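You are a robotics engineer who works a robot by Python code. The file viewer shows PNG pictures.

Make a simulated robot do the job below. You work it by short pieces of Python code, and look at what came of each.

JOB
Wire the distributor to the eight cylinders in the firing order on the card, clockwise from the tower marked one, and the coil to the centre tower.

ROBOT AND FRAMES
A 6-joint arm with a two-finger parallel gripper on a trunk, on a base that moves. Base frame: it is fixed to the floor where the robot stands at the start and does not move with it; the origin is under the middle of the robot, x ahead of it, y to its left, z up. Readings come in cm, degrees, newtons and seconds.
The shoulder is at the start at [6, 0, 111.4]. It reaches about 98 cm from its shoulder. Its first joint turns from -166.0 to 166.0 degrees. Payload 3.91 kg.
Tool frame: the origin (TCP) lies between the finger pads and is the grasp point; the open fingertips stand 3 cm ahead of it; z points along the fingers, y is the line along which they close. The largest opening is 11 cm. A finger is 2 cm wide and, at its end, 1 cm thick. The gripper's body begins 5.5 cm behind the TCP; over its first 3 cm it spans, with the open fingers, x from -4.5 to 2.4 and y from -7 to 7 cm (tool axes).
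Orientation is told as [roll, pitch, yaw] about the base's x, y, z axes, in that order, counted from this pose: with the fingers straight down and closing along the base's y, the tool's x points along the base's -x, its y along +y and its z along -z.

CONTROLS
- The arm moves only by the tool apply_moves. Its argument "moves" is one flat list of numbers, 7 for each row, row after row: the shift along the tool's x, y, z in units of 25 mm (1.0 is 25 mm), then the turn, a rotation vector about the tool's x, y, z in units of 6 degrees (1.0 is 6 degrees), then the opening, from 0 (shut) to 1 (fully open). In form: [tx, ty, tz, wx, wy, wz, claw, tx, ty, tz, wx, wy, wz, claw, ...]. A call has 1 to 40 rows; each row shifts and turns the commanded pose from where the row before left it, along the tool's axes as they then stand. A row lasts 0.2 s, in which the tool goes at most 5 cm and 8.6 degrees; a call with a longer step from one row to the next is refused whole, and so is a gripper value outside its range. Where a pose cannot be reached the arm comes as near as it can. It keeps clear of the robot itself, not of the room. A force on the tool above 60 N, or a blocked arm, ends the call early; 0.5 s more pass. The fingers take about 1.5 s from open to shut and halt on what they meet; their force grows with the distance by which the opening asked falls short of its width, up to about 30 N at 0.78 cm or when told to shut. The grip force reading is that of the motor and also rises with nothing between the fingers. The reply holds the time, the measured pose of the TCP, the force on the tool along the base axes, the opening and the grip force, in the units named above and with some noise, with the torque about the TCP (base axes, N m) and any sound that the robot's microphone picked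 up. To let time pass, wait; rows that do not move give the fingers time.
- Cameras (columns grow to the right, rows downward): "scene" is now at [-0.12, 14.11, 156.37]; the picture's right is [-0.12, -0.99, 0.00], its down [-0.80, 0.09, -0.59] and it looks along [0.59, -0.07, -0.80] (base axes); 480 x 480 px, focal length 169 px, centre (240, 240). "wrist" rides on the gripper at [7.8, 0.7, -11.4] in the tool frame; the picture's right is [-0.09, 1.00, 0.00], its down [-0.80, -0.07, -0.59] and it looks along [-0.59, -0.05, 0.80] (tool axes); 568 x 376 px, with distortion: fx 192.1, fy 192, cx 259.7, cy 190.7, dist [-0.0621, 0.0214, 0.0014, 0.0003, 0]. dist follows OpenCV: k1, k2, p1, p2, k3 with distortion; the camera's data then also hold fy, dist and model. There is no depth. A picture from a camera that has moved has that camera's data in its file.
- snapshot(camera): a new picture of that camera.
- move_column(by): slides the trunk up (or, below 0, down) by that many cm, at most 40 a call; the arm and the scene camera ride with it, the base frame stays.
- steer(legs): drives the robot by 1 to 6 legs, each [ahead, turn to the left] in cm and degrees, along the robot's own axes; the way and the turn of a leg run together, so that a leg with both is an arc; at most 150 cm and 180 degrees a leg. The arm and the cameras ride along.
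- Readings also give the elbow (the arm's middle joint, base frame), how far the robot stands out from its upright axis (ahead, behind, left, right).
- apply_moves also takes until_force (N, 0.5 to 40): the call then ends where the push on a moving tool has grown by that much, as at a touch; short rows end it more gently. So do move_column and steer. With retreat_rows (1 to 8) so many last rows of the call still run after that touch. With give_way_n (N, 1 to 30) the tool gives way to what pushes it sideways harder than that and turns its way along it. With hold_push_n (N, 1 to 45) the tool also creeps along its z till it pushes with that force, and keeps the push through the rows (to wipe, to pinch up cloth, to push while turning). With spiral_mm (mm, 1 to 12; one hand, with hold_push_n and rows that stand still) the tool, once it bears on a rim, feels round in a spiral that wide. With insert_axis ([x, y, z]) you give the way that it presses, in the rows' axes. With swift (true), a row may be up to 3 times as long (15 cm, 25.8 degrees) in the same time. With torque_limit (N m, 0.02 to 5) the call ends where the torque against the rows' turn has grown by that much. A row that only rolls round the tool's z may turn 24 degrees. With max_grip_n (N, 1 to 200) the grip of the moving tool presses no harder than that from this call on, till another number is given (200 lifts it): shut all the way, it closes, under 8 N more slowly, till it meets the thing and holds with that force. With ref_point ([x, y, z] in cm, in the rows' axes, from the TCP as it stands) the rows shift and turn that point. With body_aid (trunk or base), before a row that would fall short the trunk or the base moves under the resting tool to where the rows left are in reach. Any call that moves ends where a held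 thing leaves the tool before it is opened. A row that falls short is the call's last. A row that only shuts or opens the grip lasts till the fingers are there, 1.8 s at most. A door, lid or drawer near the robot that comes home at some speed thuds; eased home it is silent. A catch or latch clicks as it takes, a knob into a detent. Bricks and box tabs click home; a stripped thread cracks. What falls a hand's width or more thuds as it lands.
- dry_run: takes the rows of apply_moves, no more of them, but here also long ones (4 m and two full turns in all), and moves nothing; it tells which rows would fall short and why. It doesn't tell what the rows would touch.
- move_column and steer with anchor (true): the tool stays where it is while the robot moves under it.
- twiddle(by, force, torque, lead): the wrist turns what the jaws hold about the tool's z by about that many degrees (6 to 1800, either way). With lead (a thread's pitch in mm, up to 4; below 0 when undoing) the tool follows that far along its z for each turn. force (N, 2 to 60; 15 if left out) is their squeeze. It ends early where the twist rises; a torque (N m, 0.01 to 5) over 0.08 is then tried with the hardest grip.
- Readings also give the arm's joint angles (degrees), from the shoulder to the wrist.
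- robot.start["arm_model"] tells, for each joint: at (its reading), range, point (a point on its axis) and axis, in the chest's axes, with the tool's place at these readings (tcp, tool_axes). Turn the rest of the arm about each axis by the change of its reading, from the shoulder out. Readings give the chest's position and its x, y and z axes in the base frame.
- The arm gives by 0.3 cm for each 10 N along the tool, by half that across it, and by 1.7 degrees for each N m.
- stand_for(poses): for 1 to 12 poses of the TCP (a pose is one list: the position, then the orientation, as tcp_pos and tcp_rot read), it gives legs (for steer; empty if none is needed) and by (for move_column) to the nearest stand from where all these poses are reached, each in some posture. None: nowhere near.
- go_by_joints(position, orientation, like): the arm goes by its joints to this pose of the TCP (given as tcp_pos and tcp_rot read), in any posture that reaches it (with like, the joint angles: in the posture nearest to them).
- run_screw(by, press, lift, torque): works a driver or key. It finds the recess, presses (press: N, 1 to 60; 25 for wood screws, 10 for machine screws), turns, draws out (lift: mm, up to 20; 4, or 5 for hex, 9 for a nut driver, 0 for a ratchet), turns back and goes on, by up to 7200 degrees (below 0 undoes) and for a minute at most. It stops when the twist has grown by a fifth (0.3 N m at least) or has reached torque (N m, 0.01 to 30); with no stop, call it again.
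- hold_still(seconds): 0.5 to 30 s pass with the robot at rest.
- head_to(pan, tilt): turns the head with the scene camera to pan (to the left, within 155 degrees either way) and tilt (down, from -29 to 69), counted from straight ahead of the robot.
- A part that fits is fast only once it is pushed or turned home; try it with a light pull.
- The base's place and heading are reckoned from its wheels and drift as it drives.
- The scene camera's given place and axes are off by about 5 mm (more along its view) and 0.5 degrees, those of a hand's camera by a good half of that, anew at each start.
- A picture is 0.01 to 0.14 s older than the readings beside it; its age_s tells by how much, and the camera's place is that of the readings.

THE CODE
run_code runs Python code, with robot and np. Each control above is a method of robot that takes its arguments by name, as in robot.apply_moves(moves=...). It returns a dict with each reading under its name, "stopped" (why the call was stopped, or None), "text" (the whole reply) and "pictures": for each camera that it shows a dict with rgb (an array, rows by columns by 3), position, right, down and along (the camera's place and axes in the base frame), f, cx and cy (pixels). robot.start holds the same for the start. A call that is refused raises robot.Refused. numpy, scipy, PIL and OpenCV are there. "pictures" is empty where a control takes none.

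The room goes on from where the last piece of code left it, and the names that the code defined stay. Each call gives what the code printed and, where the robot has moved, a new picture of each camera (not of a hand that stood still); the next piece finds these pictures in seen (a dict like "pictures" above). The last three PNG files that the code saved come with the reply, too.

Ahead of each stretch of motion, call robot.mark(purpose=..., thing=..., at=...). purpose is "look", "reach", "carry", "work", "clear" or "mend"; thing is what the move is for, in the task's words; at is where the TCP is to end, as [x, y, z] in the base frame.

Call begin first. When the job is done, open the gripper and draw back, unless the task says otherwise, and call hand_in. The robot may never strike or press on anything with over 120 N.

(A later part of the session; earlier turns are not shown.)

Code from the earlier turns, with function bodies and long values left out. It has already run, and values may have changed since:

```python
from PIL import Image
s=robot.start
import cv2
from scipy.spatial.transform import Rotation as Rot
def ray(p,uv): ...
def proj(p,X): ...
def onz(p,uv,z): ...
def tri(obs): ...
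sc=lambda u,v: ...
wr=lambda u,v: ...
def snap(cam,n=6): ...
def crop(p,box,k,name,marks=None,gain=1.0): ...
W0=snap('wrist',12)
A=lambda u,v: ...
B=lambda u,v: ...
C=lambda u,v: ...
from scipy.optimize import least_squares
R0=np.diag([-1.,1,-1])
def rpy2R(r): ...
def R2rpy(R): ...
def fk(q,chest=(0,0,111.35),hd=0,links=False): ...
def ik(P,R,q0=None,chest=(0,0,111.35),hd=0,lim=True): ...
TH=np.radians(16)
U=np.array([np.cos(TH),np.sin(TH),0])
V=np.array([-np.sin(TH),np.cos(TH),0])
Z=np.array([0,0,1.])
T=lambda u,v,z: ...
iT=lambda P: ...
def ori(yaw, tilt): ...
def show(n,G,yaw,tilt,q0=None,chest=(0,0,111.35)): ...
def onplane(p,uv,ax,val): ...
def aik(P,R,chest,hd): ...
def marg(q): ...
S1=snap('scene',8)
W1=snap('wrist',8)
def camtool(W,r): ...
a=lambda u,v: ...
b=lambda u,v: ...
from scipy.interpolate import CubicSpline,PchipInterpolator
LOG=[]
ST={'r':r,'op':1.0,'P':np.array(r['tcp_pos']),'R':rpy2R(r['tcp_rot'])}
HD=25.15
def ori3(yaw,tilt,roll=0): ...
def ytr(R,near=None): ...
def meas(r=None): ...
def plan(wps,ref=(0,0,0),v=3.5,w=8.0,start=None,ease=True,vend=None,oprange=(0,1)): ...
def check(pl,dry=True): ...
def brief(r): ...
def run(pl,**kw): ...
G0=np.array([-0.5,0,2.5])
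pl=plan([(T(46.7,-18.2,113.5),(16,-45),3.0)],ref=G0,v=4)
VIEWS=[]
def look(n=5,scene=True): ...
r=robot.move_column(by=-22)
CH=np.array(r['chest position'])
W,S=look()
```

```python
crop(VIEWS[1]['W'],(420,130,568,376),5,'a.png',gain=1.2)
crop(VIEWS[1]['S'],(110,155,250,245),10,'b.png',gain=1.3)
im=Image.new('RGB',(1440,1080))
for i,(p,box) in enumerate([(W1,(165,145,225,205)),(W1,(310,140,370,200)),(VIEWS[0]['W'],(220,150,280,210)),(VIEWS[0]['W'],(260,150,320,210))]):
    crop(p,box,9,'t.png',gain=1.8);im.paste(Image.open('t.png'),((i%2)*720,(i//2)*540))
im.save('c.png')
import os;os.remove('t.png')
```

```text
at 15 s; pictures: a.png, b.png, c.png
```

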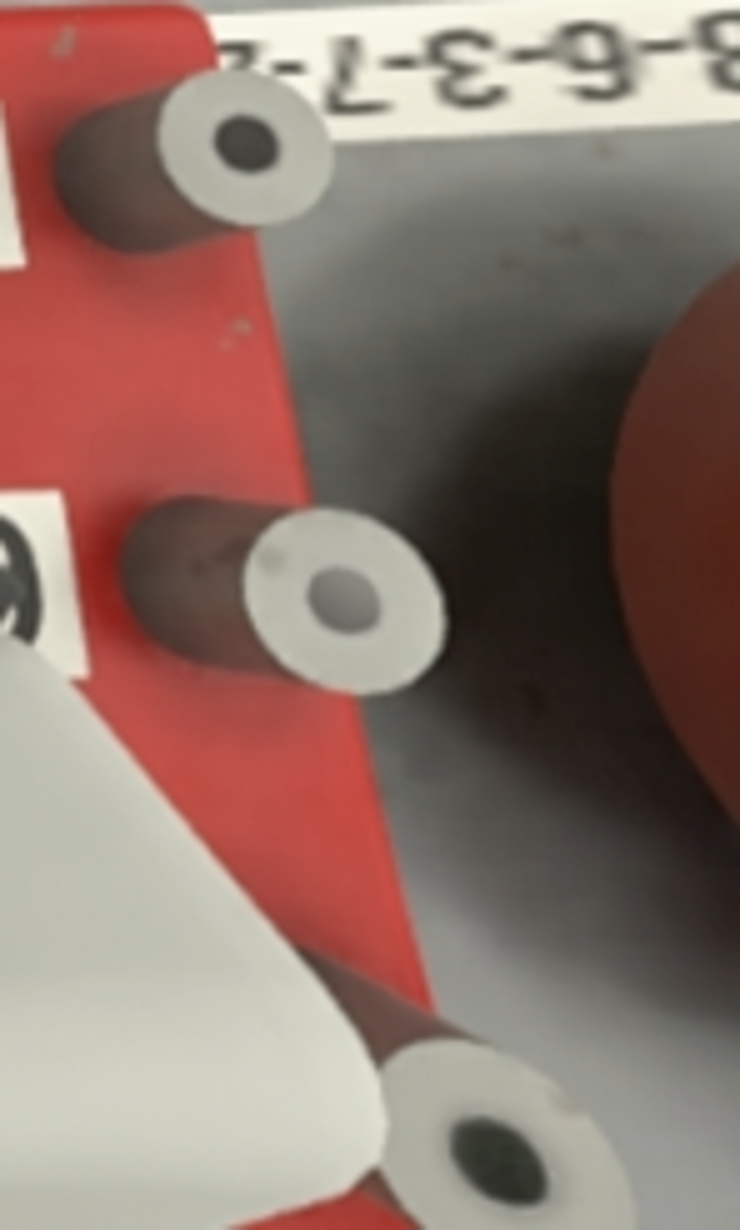

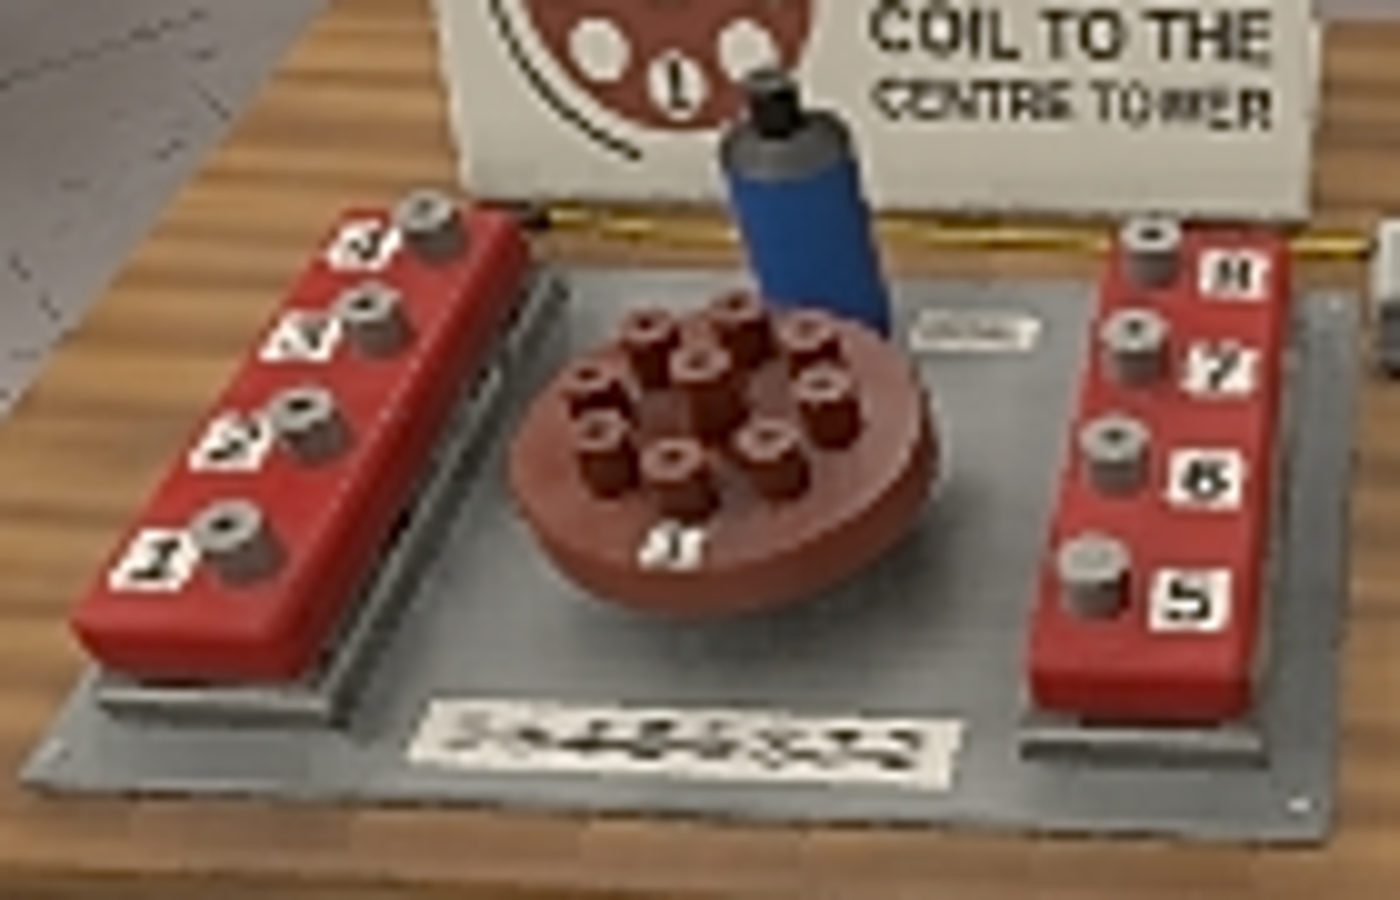

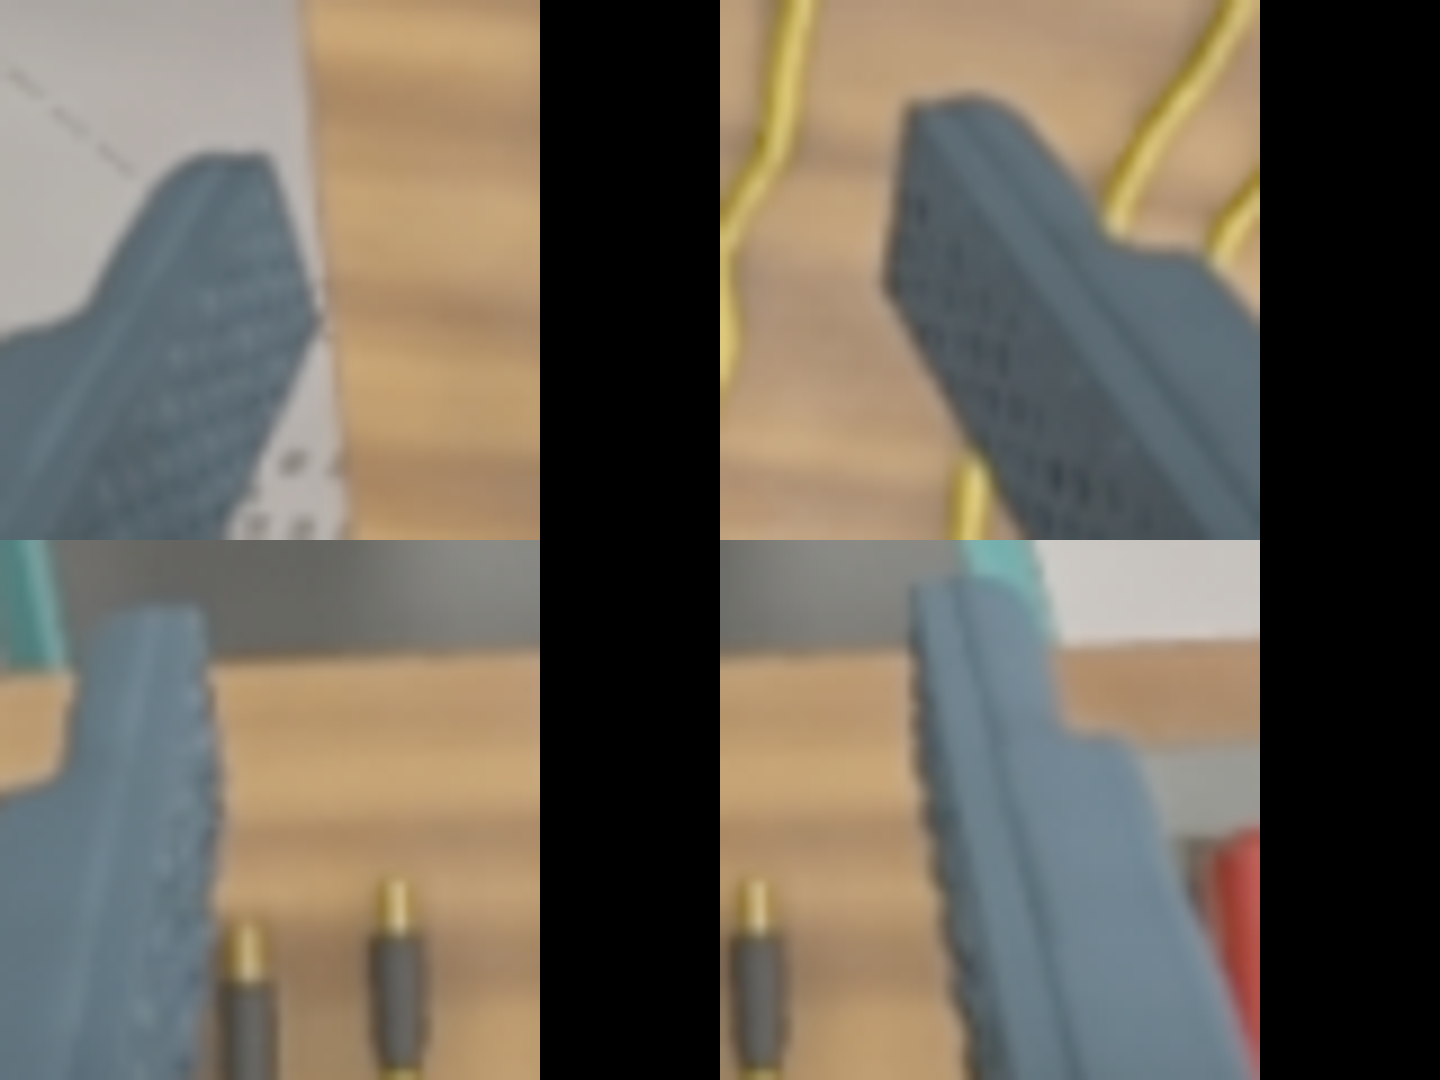

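```python
def bx(o,k): return lambda u,v:(o[0]+u/k,o[1]+v/k)
OBS=[]  # (viewkey, name, uv)
CAMS={'W1':W1,'S1':S1,'w0':VIEWS[0]['W'],'w1':VIEWS[1]['W'],'s1':VIEWS[1]['S']}
def add(key,f,d):
    for n,uv in d.items():
        OBS[:]=[o for o in OBS if not(o[0]==key and o[1]==n)];OBS.append((key,n,f(*uv)))
add('w0',bx((330,160),5),dict(c5=(100,180),T1=(552,250),T2=(648,285),T3=(704,374),T4=(682,468),T5=(595,511),T6=(496,472),T7=(447,382),T8=(469,290),TC=(594,379),c1=(961,151),c2=(1013,333),c3=(1076,529),c4=(1158,749),bL=(907,50)))
add('W1',bx((400,70),6),dict(c5=(775,357),c6=(571,552),c7=(420,708),c8=(303,837),T7=(903,626),T6=(836,707),T5=(886,744),coil=(755,997),bR=(449,104),L1f=(119,187)))
add('w1',bx((420,130),5),dict(c5=(246,144),c6=(344,600),c7=(498,1162)))
add('w1',bx((190,110),8),dict(bR=(1132,199),L1f=(524,452)))
add('w0',bx((220,90),9),dict(L1f=(397,934)))
add('s1',bx((110,155),10),dict(c1=(226,524),c2=(301,408),c3=(367,303),c4=(424,210),c5=(1094,557),c6=(1114,437),c7=(1135,329),c8=(1151,235),T1=(672,459),T2=(599,427),T3=(593,374),T4=(646,322),T5=(735,303),T6=(808,327),T7=(823,383),T8=(768,437),TC=(699,360),coil=(767,78),bR=(1299,803)))
add('S1',bx((135,195),11),dict(c1=(241,534),c2=(293,416),c3=(339,305),c4=(381,206),c5=(977,568),c6=(993,445),c7=(1008,334),c8=(1025,232),TC=(640,381),coil=(690,102),bR=(1158,767)))
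FING=[((1,-5.5,3),(194.7,162.0)),((-1,-5.5,3),(200.8,180.8)),((1,5.5,3),(330.6,151.4)),((-1,5.5,3),(328.0,172.0)),((1,-1.53,3),(242.4,157.2)),((1,1.53,3),(281.2,155.0))]
ct=[camtool(W0,s),camtool(VIEWS[0]['W'],VIEWS[0]['r']),camtool(VIEWS[1]['W'],VIEWS[1]['r'])]
MP=np.array([7.9,0.76,-11.46]);MR=Rot.from_matrix([c[1] for c in ct]).mean().as_matrix()
def camR(p): return Rot.from_matrix(np.stack([p['right'],p['down'],p['along']],1)).as_matrix()
def adj(p,d):
    R=camR(p);q=dict(p);q['position']=p['position']+R@d[:3];R=R@cv2.Rodrigues(np.radians(d[3:6]))[0]
    q['right'],q['down'],q['along']=R.T;return q
WT0=dict(W1,position=MP,right=MR[:,0],down=MR[:,1],along=MR[:,2])
CAL=dict(w=np.zeros(6),s=np.zeros(6));PTS={};DV={}
def model(g):
    # regular layout: g = centre x,y, heading, ring r, ring z, phase, centre z, bank u0, pitch, bank half width, bank z, bank v offset
    cx,cy,h,rr,rz,ph,cz,u0,du,hw,bz,vo=g;h=np.radians(h);u=np.array([np.cos(h),np.sin(h),0]);v=np.array([-np.sin(h),np.cos(h),0]);c=np.array([cx,cy,0]);o={'TC':c+cz*Z}
    for i in range(8):
        a=np.radians(180+ph-45*i);o['T%d'%(i+1)]=c+rr*(np.cos(a)*u+np.sin(a)*v)+rz*Z
    for i in range(4):
        o['c%d'%(i+1)]=c+(u0+i*du)*u+(vo+hw)*v+bz*Z;o['c%d'%(i+5)]=c+(u0+i*du)*u+(vo-hw)*v+bz*Z
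    return o
GG=np.array([48.6,27.8,16,4.2,94.3,0,95,-7.5,6.5,15.4,93,0])
def ba(sp=0.05,sr=0.08,verbose=True):
    global GG
    keys=sorted({o[0] for o in OBS});free=sorted({o[1] for o in OBS}-set(model(GG)))
    x0=np.r_[CAL['w'],CAL['s'],GG,[0,0,0],np.concatenate([DV.get(k,np.zeros(6)) for k in keys]),np.concatenate([PTS[n] if n in PTS else tri([(CAMS[o[0]],o[2]) for o in OBS if o[1]==n])[0] for n in free])]
    by={k:[o for o in OBS if o[0]==k] for k in keys}
    def un(x):
        P=model(x[12:24]);i=27+6*len(keys)
        for j,n in enumerate(free):P[n]=x[i+3*j:i+3*j+3]
        return P
    def f(x,rep=False):
        P=un(x);e=[x[:3]/.3,x[3:6]/.35,x[6:9]/.6,x[9:12]/.5,x[24:27]/[.15,.25,.05]]
        for j,k in enumerate(keys):
            d=x[27+6*j:33+6*j];w='dist' in CAMS[k];c=adj(CAMS[k],(x[:6] if w else x[6:12])+d)
            e+=[d[:3]/sp,d[3:]/sr]
            rs=(np.atleast_2d(proj(c,[P[o[1]] for o in by[k]]))-[o[2] for o in by[k]]);e.append(rs.ravel()/(.3 if w else .3))
            if rep: print(k,'rms %.2f max %.2f'%(np.sqrt((rs**2).mean()),np.abs(rs).max()),by[k][np.abs(rs).max(1).argmax()][1],d)
        c=adj(WT0,x[:6]);rs=proj(c,[(a[0]*(1+x[24]),a[1]+np.sign(a[1])*x[26],a[2]+x[25]) for a,b in FING])-[b for a,b in FING];e.append(rs.ravel()/.5)
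        if rep: print('fing',rs.ravel(),x[24:27])
        return np.concatenate(e)
    o=least_squares(f,x0,loss='soft_l1',f_scale=2);x=o.x
    CAL['w'],CAL['s'],GG=x[:6],x[6:12],x[12:24];PTS.update(un(x))
    for j,k in enumerate(keys):DV[k]=x[27+6*j:33+6*j]
    sd=np.sqrt(np.diag(np.linalg.inv(o.jac.T@o.jac)))
    if verbose: f(x,True)
    print('w',x[:6],'+-',sd[:6]);print('s',x[6:12]);print('G',GG,'\n+-',sd[12:24])
    for n in free: print(n,PTS[n],iT(PTS[n]))
ba()
print(VIEWS[0]['W']['position']-VIEWS[1]['W']['position'],VIEWS[0]['S']['position']-VIEWS[1]['S']['position'],S1['position']-VIEWS[0]['S']['position'])
```

```text
code14:55: RuntimeWarning: invalid value encountered in sqrt
  sd=np.sqrt(np.diag(np.linalg.inv(o.jac.T@o.jac)))
S1 rms 0.14 max 0.46 coil [ 0.   -0.    0.    0.01  0.    0.01]
W1 rms 0.26 max 0.68 L1f [ 0.02 -0.01 -0.    0.03  0.02  0.03]
s1 rms 0.13 max 0.36 T3 [ 0.    0.   -0.   -0.01  0.    0.01]
w0 rms 0.11 max 0.31 T7 [-0.   -0.   -0.02 -0.01  0.03 -0.  ]
w1 rms 0.22 max 0.67 L1f [-0.01  0.02  0.02 -0.01 -0.02 -0.05]
fing [ 0.12 -0.45 -0.01  0.03  0.09  0.04 -0.21 -0.01 -0.01  0.54 -0.1  -0.14] [-0.04 -0.27  0.04]
w [-0.34 -0.    0.11  0.13  0.22 -0.25] +- [0.04 0.09 0.12 0.11 0.12 0.13]
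s [ 0.45 -0.11 -0.05  0.11  0.36  0.54]
G [49.4  26.78 14.59  4.38 94.9  -0.04 95.69 -7.58  6.38 15.27 93.86  0.06] 
+- [0.13 0.13 0.16 0.02 0.14 0.21 0.15 0.04 0.03 0.06 0.13 0.05]
L1f [48.08 -5.88 86.86] [ 44.59 -18.91  86.86]
bL [34.29 39.01 92.95] [43.72 28.05 92.95]
bR [42.76  1.6  87.23] [ 41.54 -10.25  87.23]
coil [62.61 30.25 98.84] [68.52 11.83 98.84]
[ 0.01 -0.11 21.83] [-0.03 -0.02 21.78] [0.1  0.03 0.  ]
at 15 s; pictures: none, as the robot has not moved
```

```python
OBS[:]=[o for o in OBS if o[1]!='bL'];PTS.pop('bL')
ba(verbose=False)
def setframe(h):
    global TH,U,V,YW
    YW=h;TH=np.radians(h);U=np.array([np.cos(TH),np.sin(TH),0]);V=np.array([-np.sin(TH),np.cos(TH),0])
setframe(14.6)
wc=lambda W:adj(W,CAL['w']);scc=lambda S:adj(S,CAL['s'])
c=adj(VIEWS[1]['W'],CAL['w']+DV['w1']);f=bx((190,110),8)
pp={n:onz(c,f(*uv),86.8) for n,uv in dict(tip=(522,357),front=(524,452),cyl=(528,640),rear=(533,707),l=(475,550),r=(577,546),pl=(498,410),pr=(549,408),cab=(537,875)).items()}
for n in pp: print(n,iT(pp[n]))
d=pp['tip']-pp['rear'];d/=np.linalg.norm(d);yaw=np.degrees(np.arctan2(-d[1],-d[0]));print('yaw',yaw)
G=pp['front']-1.85*d;print(G)
# offset between commanded and measured pose, from the readings so far
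P,R=meas();print(P-ST['P'])
pl=plan([(G+[0.15,-0.1,0.8-0.2],(yaw-0.25,-45),2.6)],ref=G0,v=2.5);check(pl,False)
r=run(pl);W,S=look()
crop(W,(190,110,350,230),8,'a.png',gain=1.3)
```

```text
w [-0.34 -0.    0.11  0.13  0.22 -0.25] +- [0.04 0.09 0.12 0.11 0.12 0.13]
s [ 0.45 -0.11 -0.05  0.11  0.36  0.54]
G [49.4  26.78 14.59  4.38 94.9  -0.04 95.69 -7.58  6.38 15.27 93.86  0.06] 
+- [0.13 0.13 0.16 0.02 0.14 0.21 0.15 0.04 0.03 0.06 0.13 0.05]
L1f [48.08 -5.88 86.86] [ 44.59 -18.91  86.86]
bR [42.76  1.6  87.23] [ 41.54 -10.25  87.23]
coil [62.61 30.25 98.84] [68.52 11.83 98.84]
tip [ 43.56 -17.8   86.8 ]
front [ 44.95 -17.8   86.8 ]
cyl [ 47.61 -17.82  86.8 ]
rear [ 48.53 -17.77  86.8 ]
l [ 46.32 -18.52  86.8 ]
r [ 46.32 -17.1   86.8 ]
pl [ 44.32 -18.15  86.8 ]
pr [ 44.32 -17.43  86.8 ]
cab [ 50.8  -17.78  86.8 ]
yaw 14.870915989177405
[49.77 -5.42 86.8 ]
[-0.12  0.11  0.24]
4 rows; q min [  3.  21. 104.   5.  95.   5.] max [  4.  23. 106.   5. 100.   5.] maxstep [1. 1. 1. 0. 2. 0.]
t 15.8 tcp [50.93 -5.05 89.89] uvz [ 48.01 -17.72  89.89] ytr [ 14.7 -45.1   0.1] F [0.1, 0.1, -0.5] Tq [0.01, -0.01, 0.01] op 2.58 grip 0.1 stop None
   ["joints allow a turn about the tool's z of: [160.0, -170.0]"]
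   err [-0.36  0.12  0.37] [0.04 0.11 0.11] q [3.8, 22.8, 0.0, 107.0, 4.7, 95.1, 5.0]
view 2
at 16 s; pictures: scene, wrist, a.png
```

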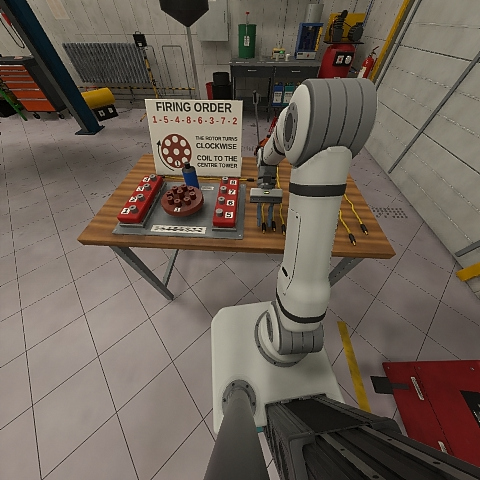

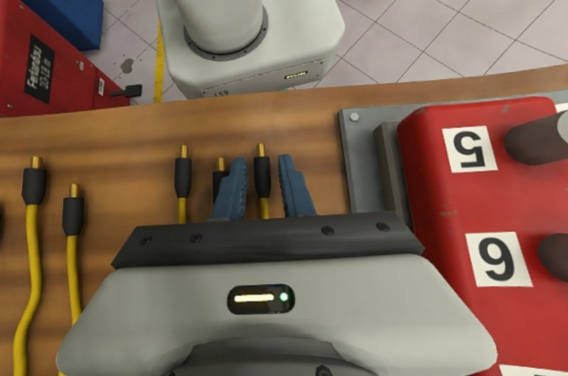

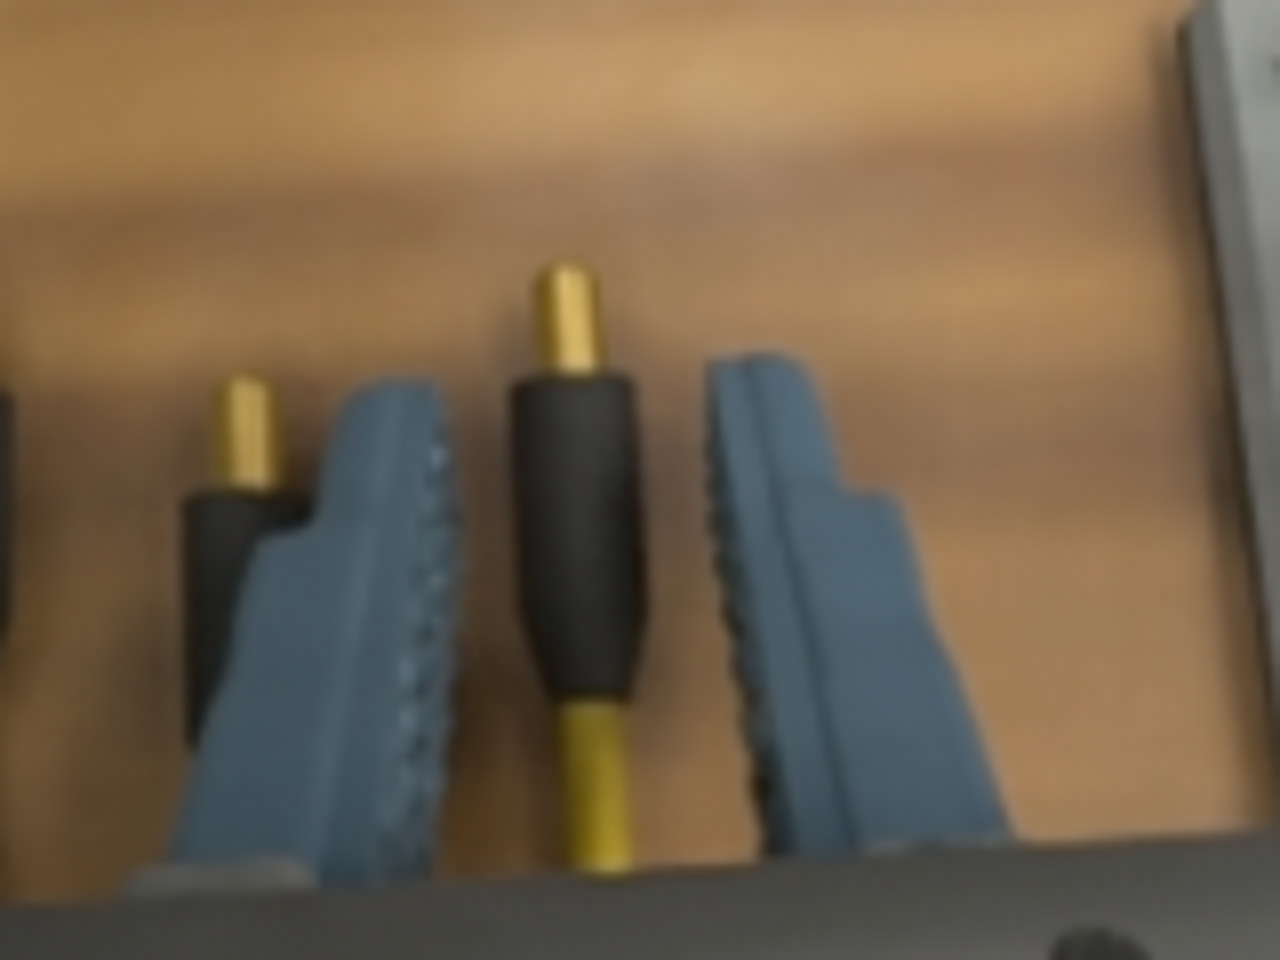

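```python
def toolpose(W,r=None):
    Rc=camR(W);R=Rc@MR.T;P=W['position']-R@MP
    if r is not None:
        P2,R2=meas(r);R=Rot.from_matrix([R,R2]).mean().as_matrix();P=(W['position']-R@MP+P2)/2
    return P,R
def sync(W):
    ST['P'],ST['R']=toolpose(W,ST['r'])
def camat(P,R):
    p=dict(WT0);p['position']=P+R@MP;p['right'],p['down'],p['along']=(R@MR).T;return adj(p,CAL['w'])
sync(W);c=camat(ST['P'],ST['R']);f=bx((190,110),8)
pp={n:onz(c,f(*uv),86.8) for n,uv in dict(tip=(566,260),front=(573,376),rear=(592,701),l=(514,500),r=(642,496)).items()}
for n in pp: print(n,iT(pp[n]))
print('G now',iT(ST['P']+ST['R']@G0))
d=pp['tip']-pp['rear'];d/=np.linalg.norm(d);yaw=np.degrees(np.arctan2(-d[1],-d[0]));print('yaw',yaw)
G=pp['front']-1.9*d;print(iT(G))
p1=plan([(G+[0,0,0.35],(14.8,-45),2.6)],ref=G0,v=0.35,ease=False)
st=p1['ps'][-1]
p2=plan([(G+[0,0,-0.7],(14.8,-45),2.6)],ref=G0,v=0.08,ease=False,start=st)
def cat(*p): return dict(rows=np.concatenate([x['rows'] for x in p]),ps=sum([x['ps'] for x in p],[]),yaw=p[-1]['yaw'])
p2['rows'][:,6]=p1['rows'][-1,6]
r=run(cat(p1,p2),until_force=3)
W,S=look();sync(W);print('G now',iT(ST['P']+ST['R']@G0))
crop(W,(190,110,350,230),8,'a.png',gain=1.3)
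```

```text
tip [ 43.51 -17.84  86.8 ]
front [ 44.9  -17.84  86.8 ]
rear [ 48.59 -17.84  86.8 ]
l [ 46.29 -18.57  86.8 ]
r [ 46.34 -17.15  86.8 ]
G now [ 46.63 -17.78  87.69]
yaw 14.55979354517035
[ 46.8  -17.84  86.8 ]
t 18.6 tcp [51.24 -5.09 88.74] uvz [ 48.3  -17.84  88.74] ytr [ 14.7 -45.1   0. ] F [-0.3, 0.4, 1.2] Tq [0.0, 0.01, 0.03] op 2.58 grip 0.1 stop stopped in row 12: the force on the tool changed by as much as was asked; the commanded pose now lies on the row's line, as far along as the tool got
   ["joints allow a turn about the tool's z of: [160.0, -170.0]", "stopped in row 12: the force on the tool changed by as much as was asked; the commanded pose now lies on the row's line, as far along as the tool got"]
   err [0. 0. 0.] [0. 0. 0.] q [3.9, 23.9, 0.0, 107.0, 4.6, 94.0, 4.9]
view 3
G now [ 46.91 -17.88  86.62]
at 19 s; pictures: scene, wrist, a.png
```

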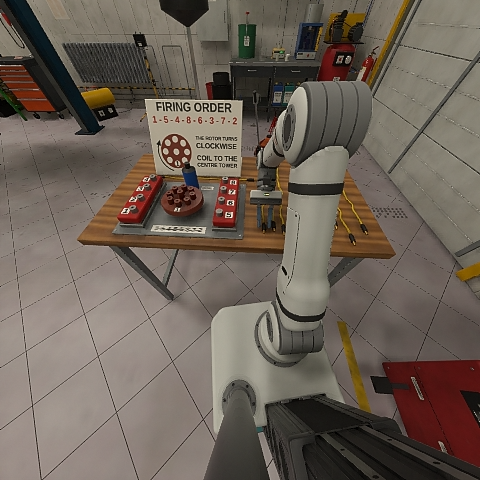

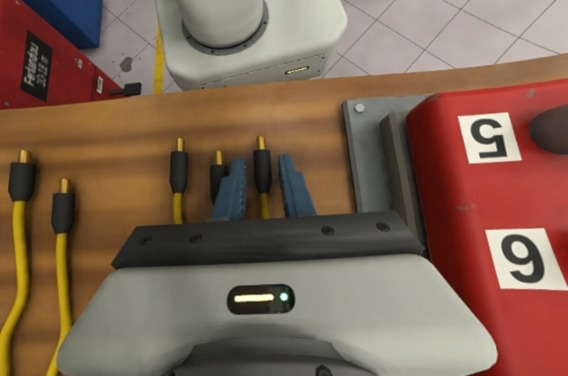

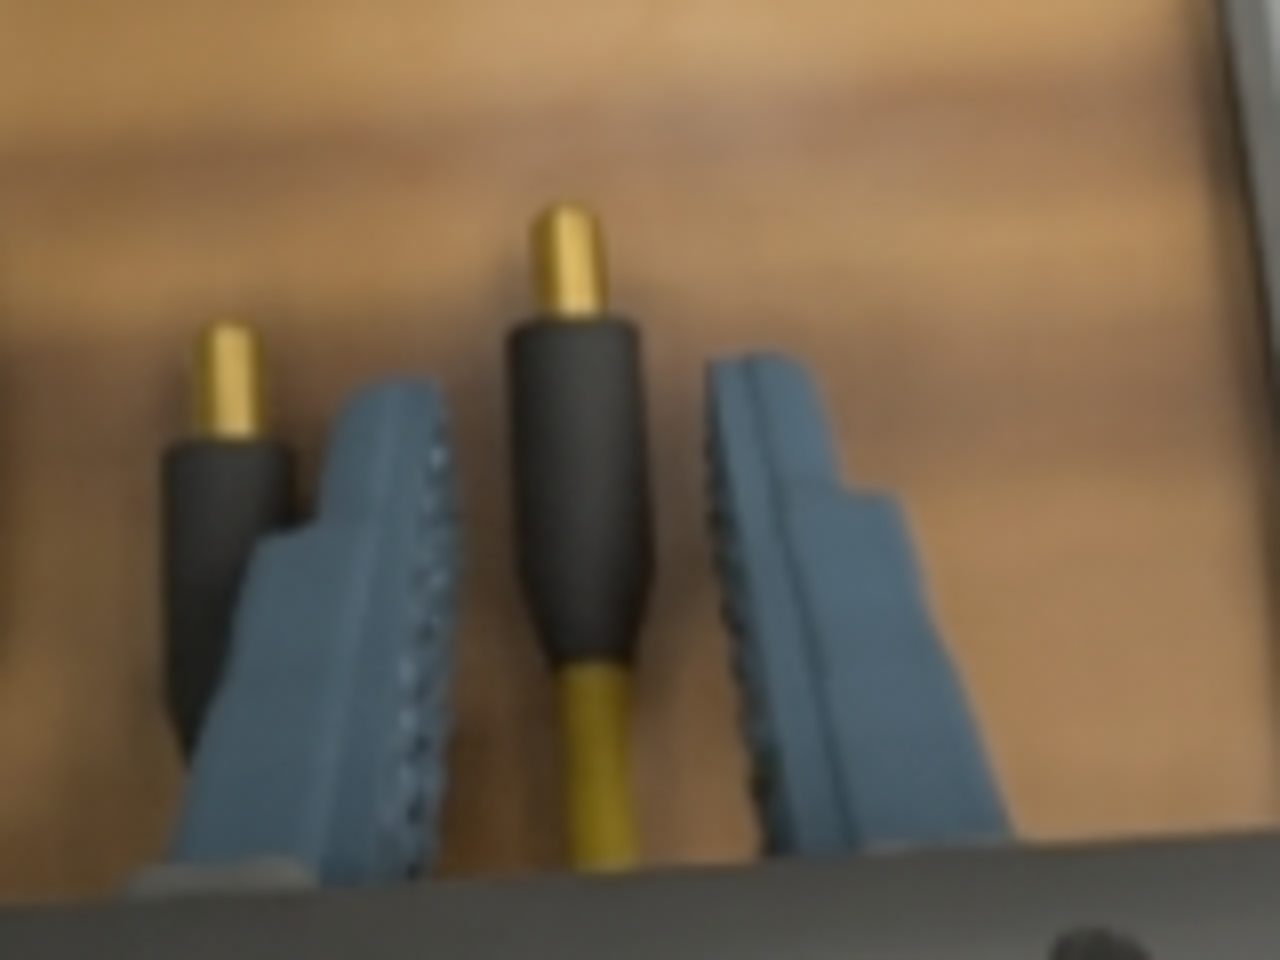

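```python
def grip(op=0.0,dz=0.0,**kw):
    R=ST['R'];rows=[np.r_[R.T@np.array([0,0,dz])/2.5,0,0,0,op/11]] if dz else []
    rows.append(np.r_[0,0,0,0,0,0,op/11])
    return run(dict(rows=np.array(rows),ps=[(ST['P']+[0,0,dz],R)]*len(rows),yaw=ST['yaw']),**kw)
r=grip(0,0.04)
W,S=look(scene=False);sync(W);crop(W,(190,110,350,230),8,'a.png',gain=1.3)
print('G now',iT(ST['P']+ST['R']@G0))
for n in['c8','c5','T4','T5','TC','coil']:print(n,iT(PTS[n]))
```

```text
t 19.6 tcp [51.26 -5.08 88.74] uvz [ 48.32 -17.84  88.74] ytr [ 14.7 -45.1   0. ] F [-0.6, -0.5, 1.1] Tq [0.02, -0.01, -0.01] op 1.33 grip 30.1 stop None
   ["joints allow a turn about the tool's z of: [160.0, -170.0]"]
   err [-0.01  0.03 -0.04] [-0.01  0.01 -0.04] q [3.9, 23.9, 0.0, 107.0, 4.6, 94.0, 4.9]
view 4
G now [ 46.93 -17.88  86.62]
c8 [66.11 -1.75 93.86]
c5 [46.98 -1.74 93.86]
T4 [57.66 16.56 94.9 ]
T5 [58.94 13.46 94.9 ]
TC [54.56 13.47 95.69]
coil [68.21 13.5  98.84]
at 20 s; pictures: scene, wrist, a.png
```

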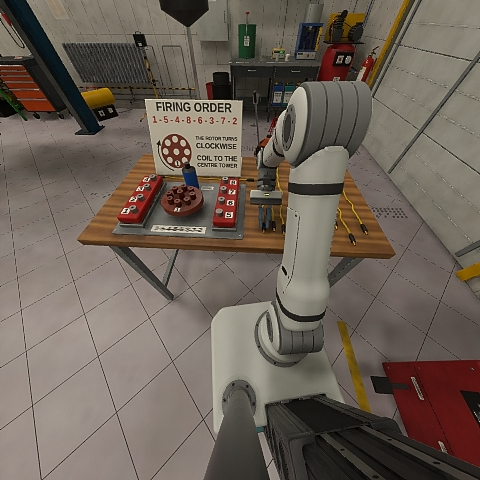

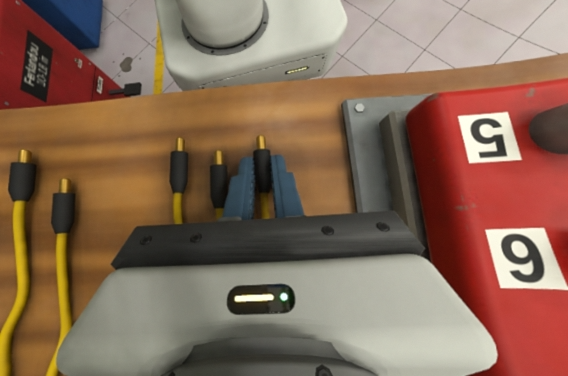

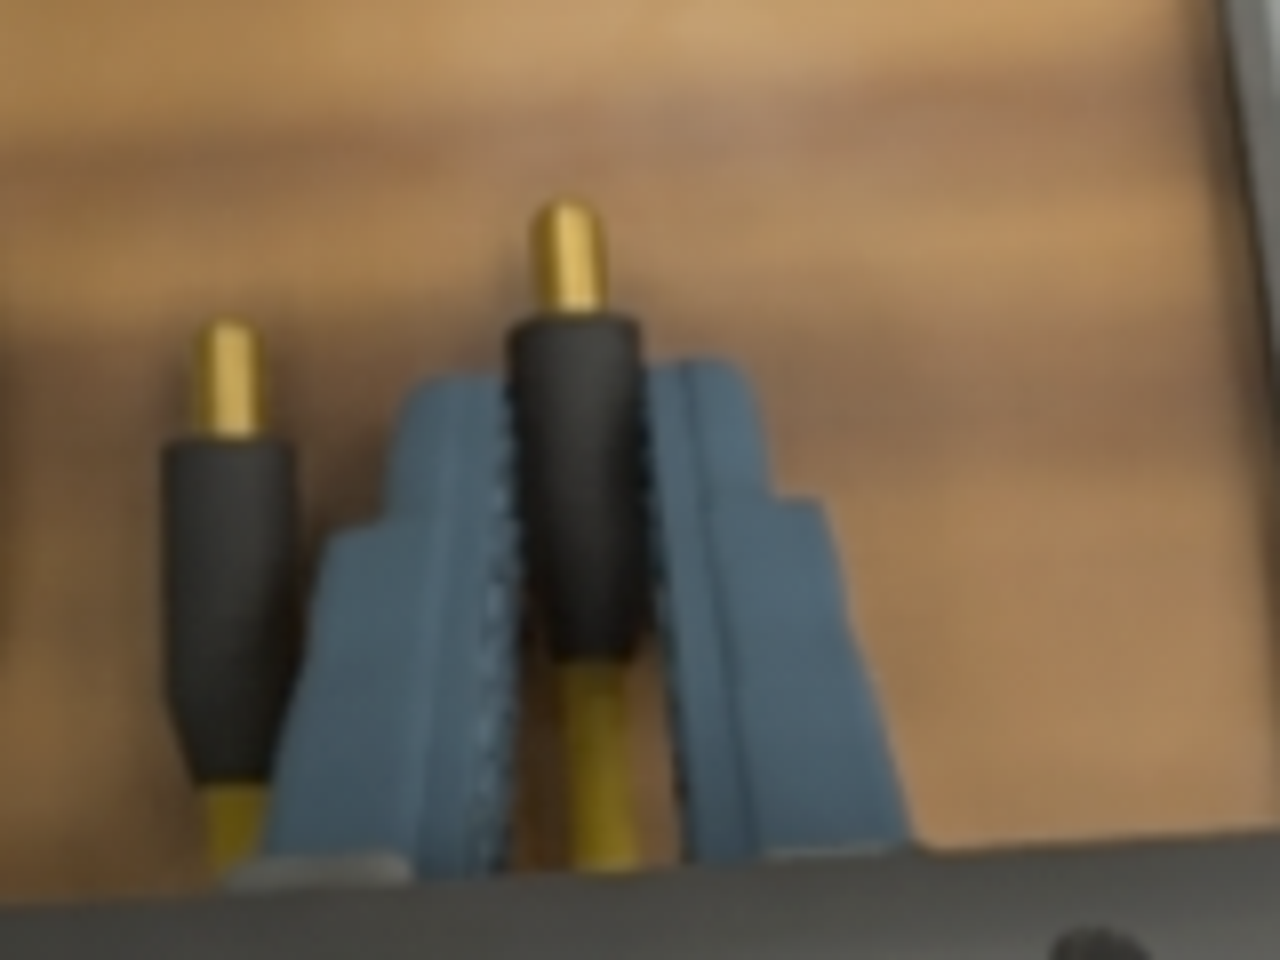

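```python
robot.mark(purpose='carry',thing='first ignition lead to cylinder 8',at=(PTS['c8']+[-1.5,-0.4,4]).tolist())
pl=plan([(T(48,-17.5,92),(YW,-36)),(T(54,-11,101),(YW,-2)),(T(62,-3.5,102.5),(YW,34))],ref=G0,v=3.5,w=7.5);check(pl)
r=run(pl);W,S=look();sync(W)
crop(W,(190,110,350,230),8,'a.png',gain=1.3)
crop(S,(120,110,360,270),6,'b.png',gain=1.2)
crop(W,(100,60,568,376),3,'c.png',gain=1.2)
```

```text
13 rows; q min [-19.   1. 100. -24.  43.   5.] max [  4.  22. 107.   4.  95.  43.] maxstep [3. 4. 2. 6. 7. 6.]
every row is in reach
t 22.8 tcp [ 59.04  11.82 104.34] uvz [ 60.11  -3.44 104.34] ytr [14.5 33.9  0. ] F [-0.1, -0.1, -0.7] Tq [0.02, 0.03, -0.01] op 1.29 grip 29.5 stop None
   ["joints allow a turn about the tool's z of: [130.0, -210.0]"]
   err [-0.09  0.04  0.05] [-0.03  0.1  -0.1 ] q [-18.9, 1.3, 0.0, 107.3, -23.4, 43.7, 42.7]
view 5
at 23 s; pictures: scene, wrist, a.png, b.png, c.png
```

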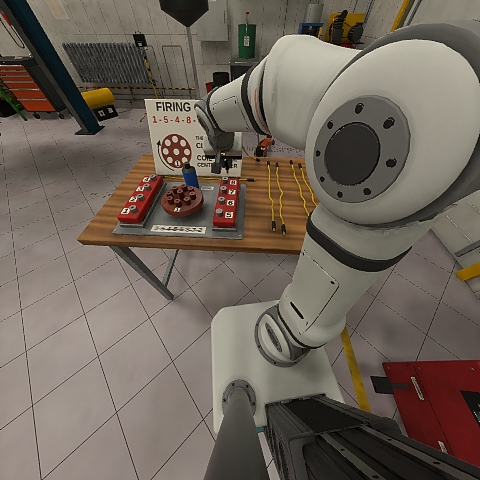

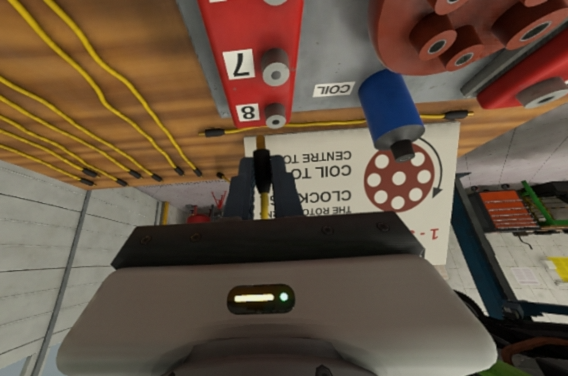

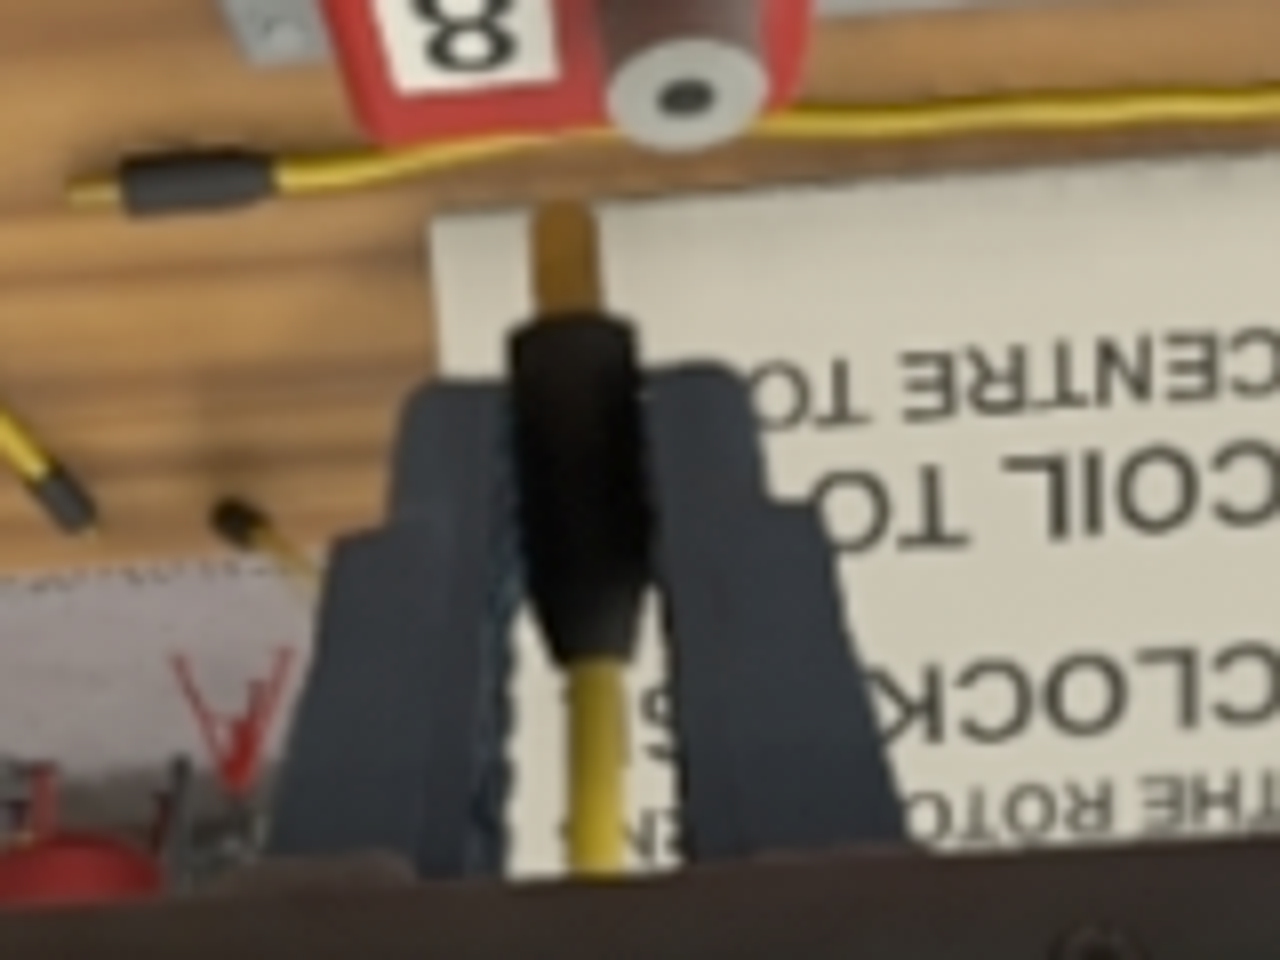

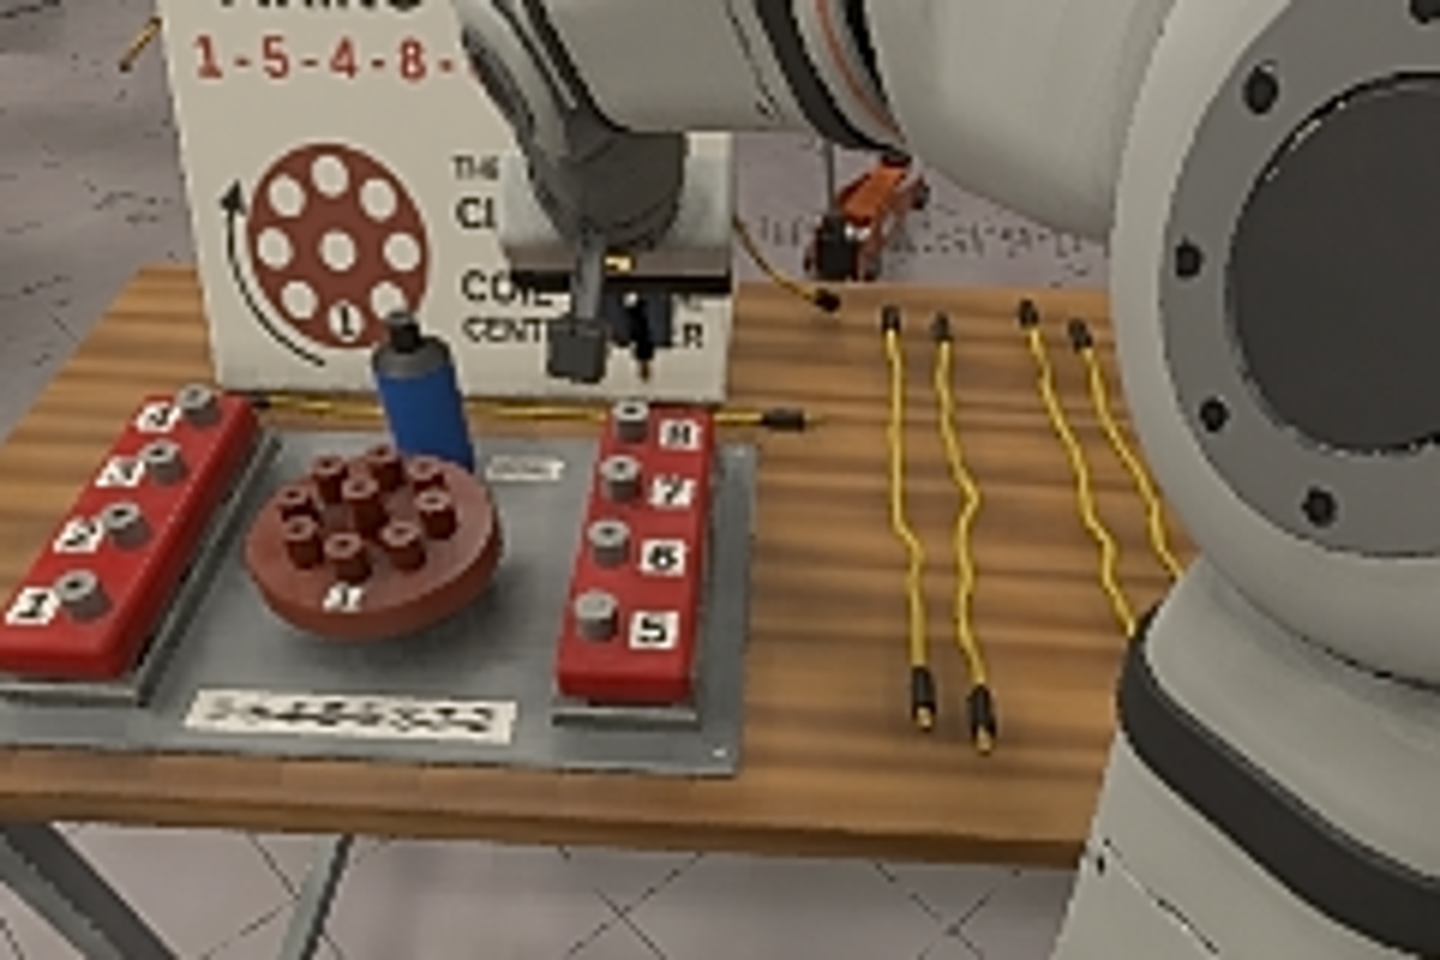

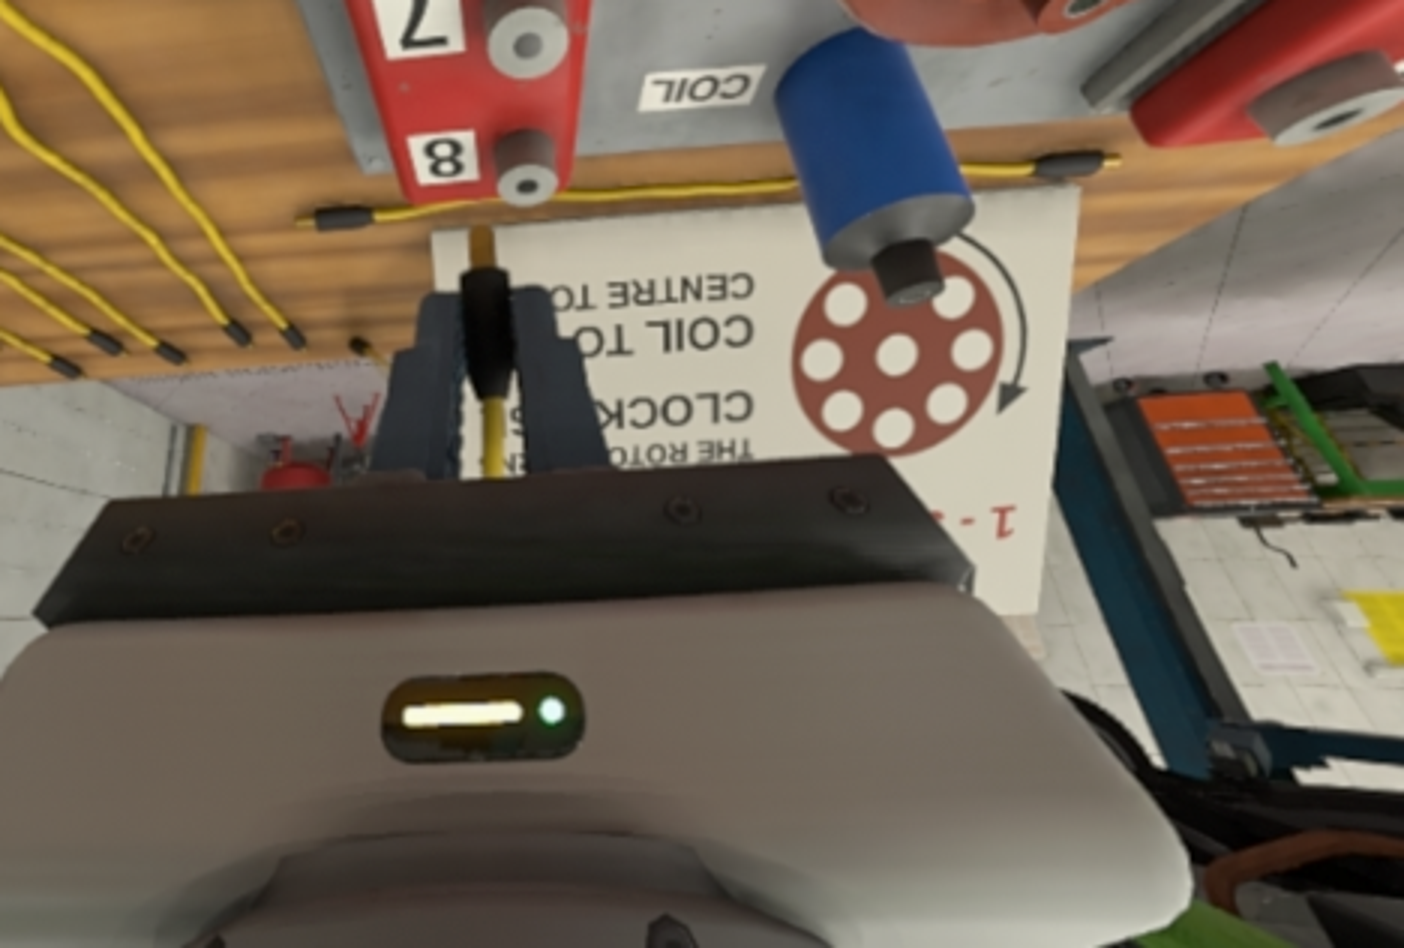

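```python
from scipy.ndimage import map_coordinates
from scipy.optimize import minimize
def samp(img,uv):
    uv=np.atleast_2d(uv);return np.stack([map_coordinates(img[...,k].astype(float),[uv[:,1]-.5,uv[:,0]-.5],order=1,mode='nearest') for k in range(3)],-1)
def finddisc(c,n,rng=0.35,arc=None):
    X=PTS[n];a=np.linspace(0,2*np.pi,40,endpoint=False);E=np.stack([np.cos(a),np.sin(a),0*a],1)
    uv0=proj(c,X);ring=proj(c,X+.41*E)-uv0;nrm=ring/np.linalg.norm(ring,axis=1)[:,None]
    tg=np.roll(ring,-1,0)-np.roll(ring,1,0);nn=np.stack([tg[:,1],-tg[:,0]],1);nn/=np.linalg.norm(nn,axis=1)[:,None];nn*=np.sign((nn*nrm).sum(1))[:,None]
    def sc_(d):
        g=samp(c['rgb'],uv0+d+ring+.7*nn)-samp(c['rgb'],uv0+d+ring-.7*nn);return -np.linalg.norm(g.mean(0))
    m=max(2,np.abs(ring).max()*rng/.41);gr=np.arange(-m,m+.01,.5)
    best=min(((sc_(np.array([x,y])),x,y) for x in gr for y in gr))
    o=minimize(sc_,best[1:],method='Nelder-Mead',options=dict(xatol=.02,fatol=.01,initial_simplex=np.array(best[1:])+[[0,0],[.4,0],[0,.4]]))
    return uv0+o.x,o.x,-o.fun
def addauto(key,W,names,c=None,show='d.png'):
    CAMS[key]=W;c=c or adj(W,CAL['w']+DV.get(key,0));c=dict(c,rgb=W['rgb']);ms=[]
    for n in names:
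        uv,d,q=finddisc(c,n);print(key,n,uv,'shift',d,'q %.0f'%q);add(key,lambda u,v:(u,v),{n:uv});ms.append(uv)
    if show:
        im=Image.new('RGB',(240*min(len(ms),6),240*((len(ms)+5)//6)))
        for i,m in enumerate(ms):
            x,y=int(m[0])-15,int(m[1])-15;crop(W,(x,y,x+30,y+30),8,'/tmp/t.png',marks=m,gain=1.3);im.paste(Image.open('/tmp/t.png'),(240*(i%6),240*(i//6)))
        im.save(show)
addauto('w5',W,['c7','c8','c4','T4','T5','T6','coil'])
```

```text
w5 c7 [275.84  75.33] shift [-0.55  1.98] q 74
w5 c8 [275.8  122.28] shift [-0.08  1.45] q 121
w5 c4 [546.01  99.9 ] shift [-0.2  0.9] q 90
w5 T4 [534.76  31.9 ] shift [-0.23  1.38] q 82
w5 T5 [463.76  59.42] shift [-0.23  1.33] q 60
w5 T6 [436.74  46.96] shift [-0.42  1.63] q 82
w5 coil [403.71 154.49] shift [-1.92 -2.81] q 20
at 23 s; pictures: t.png, d.png
```

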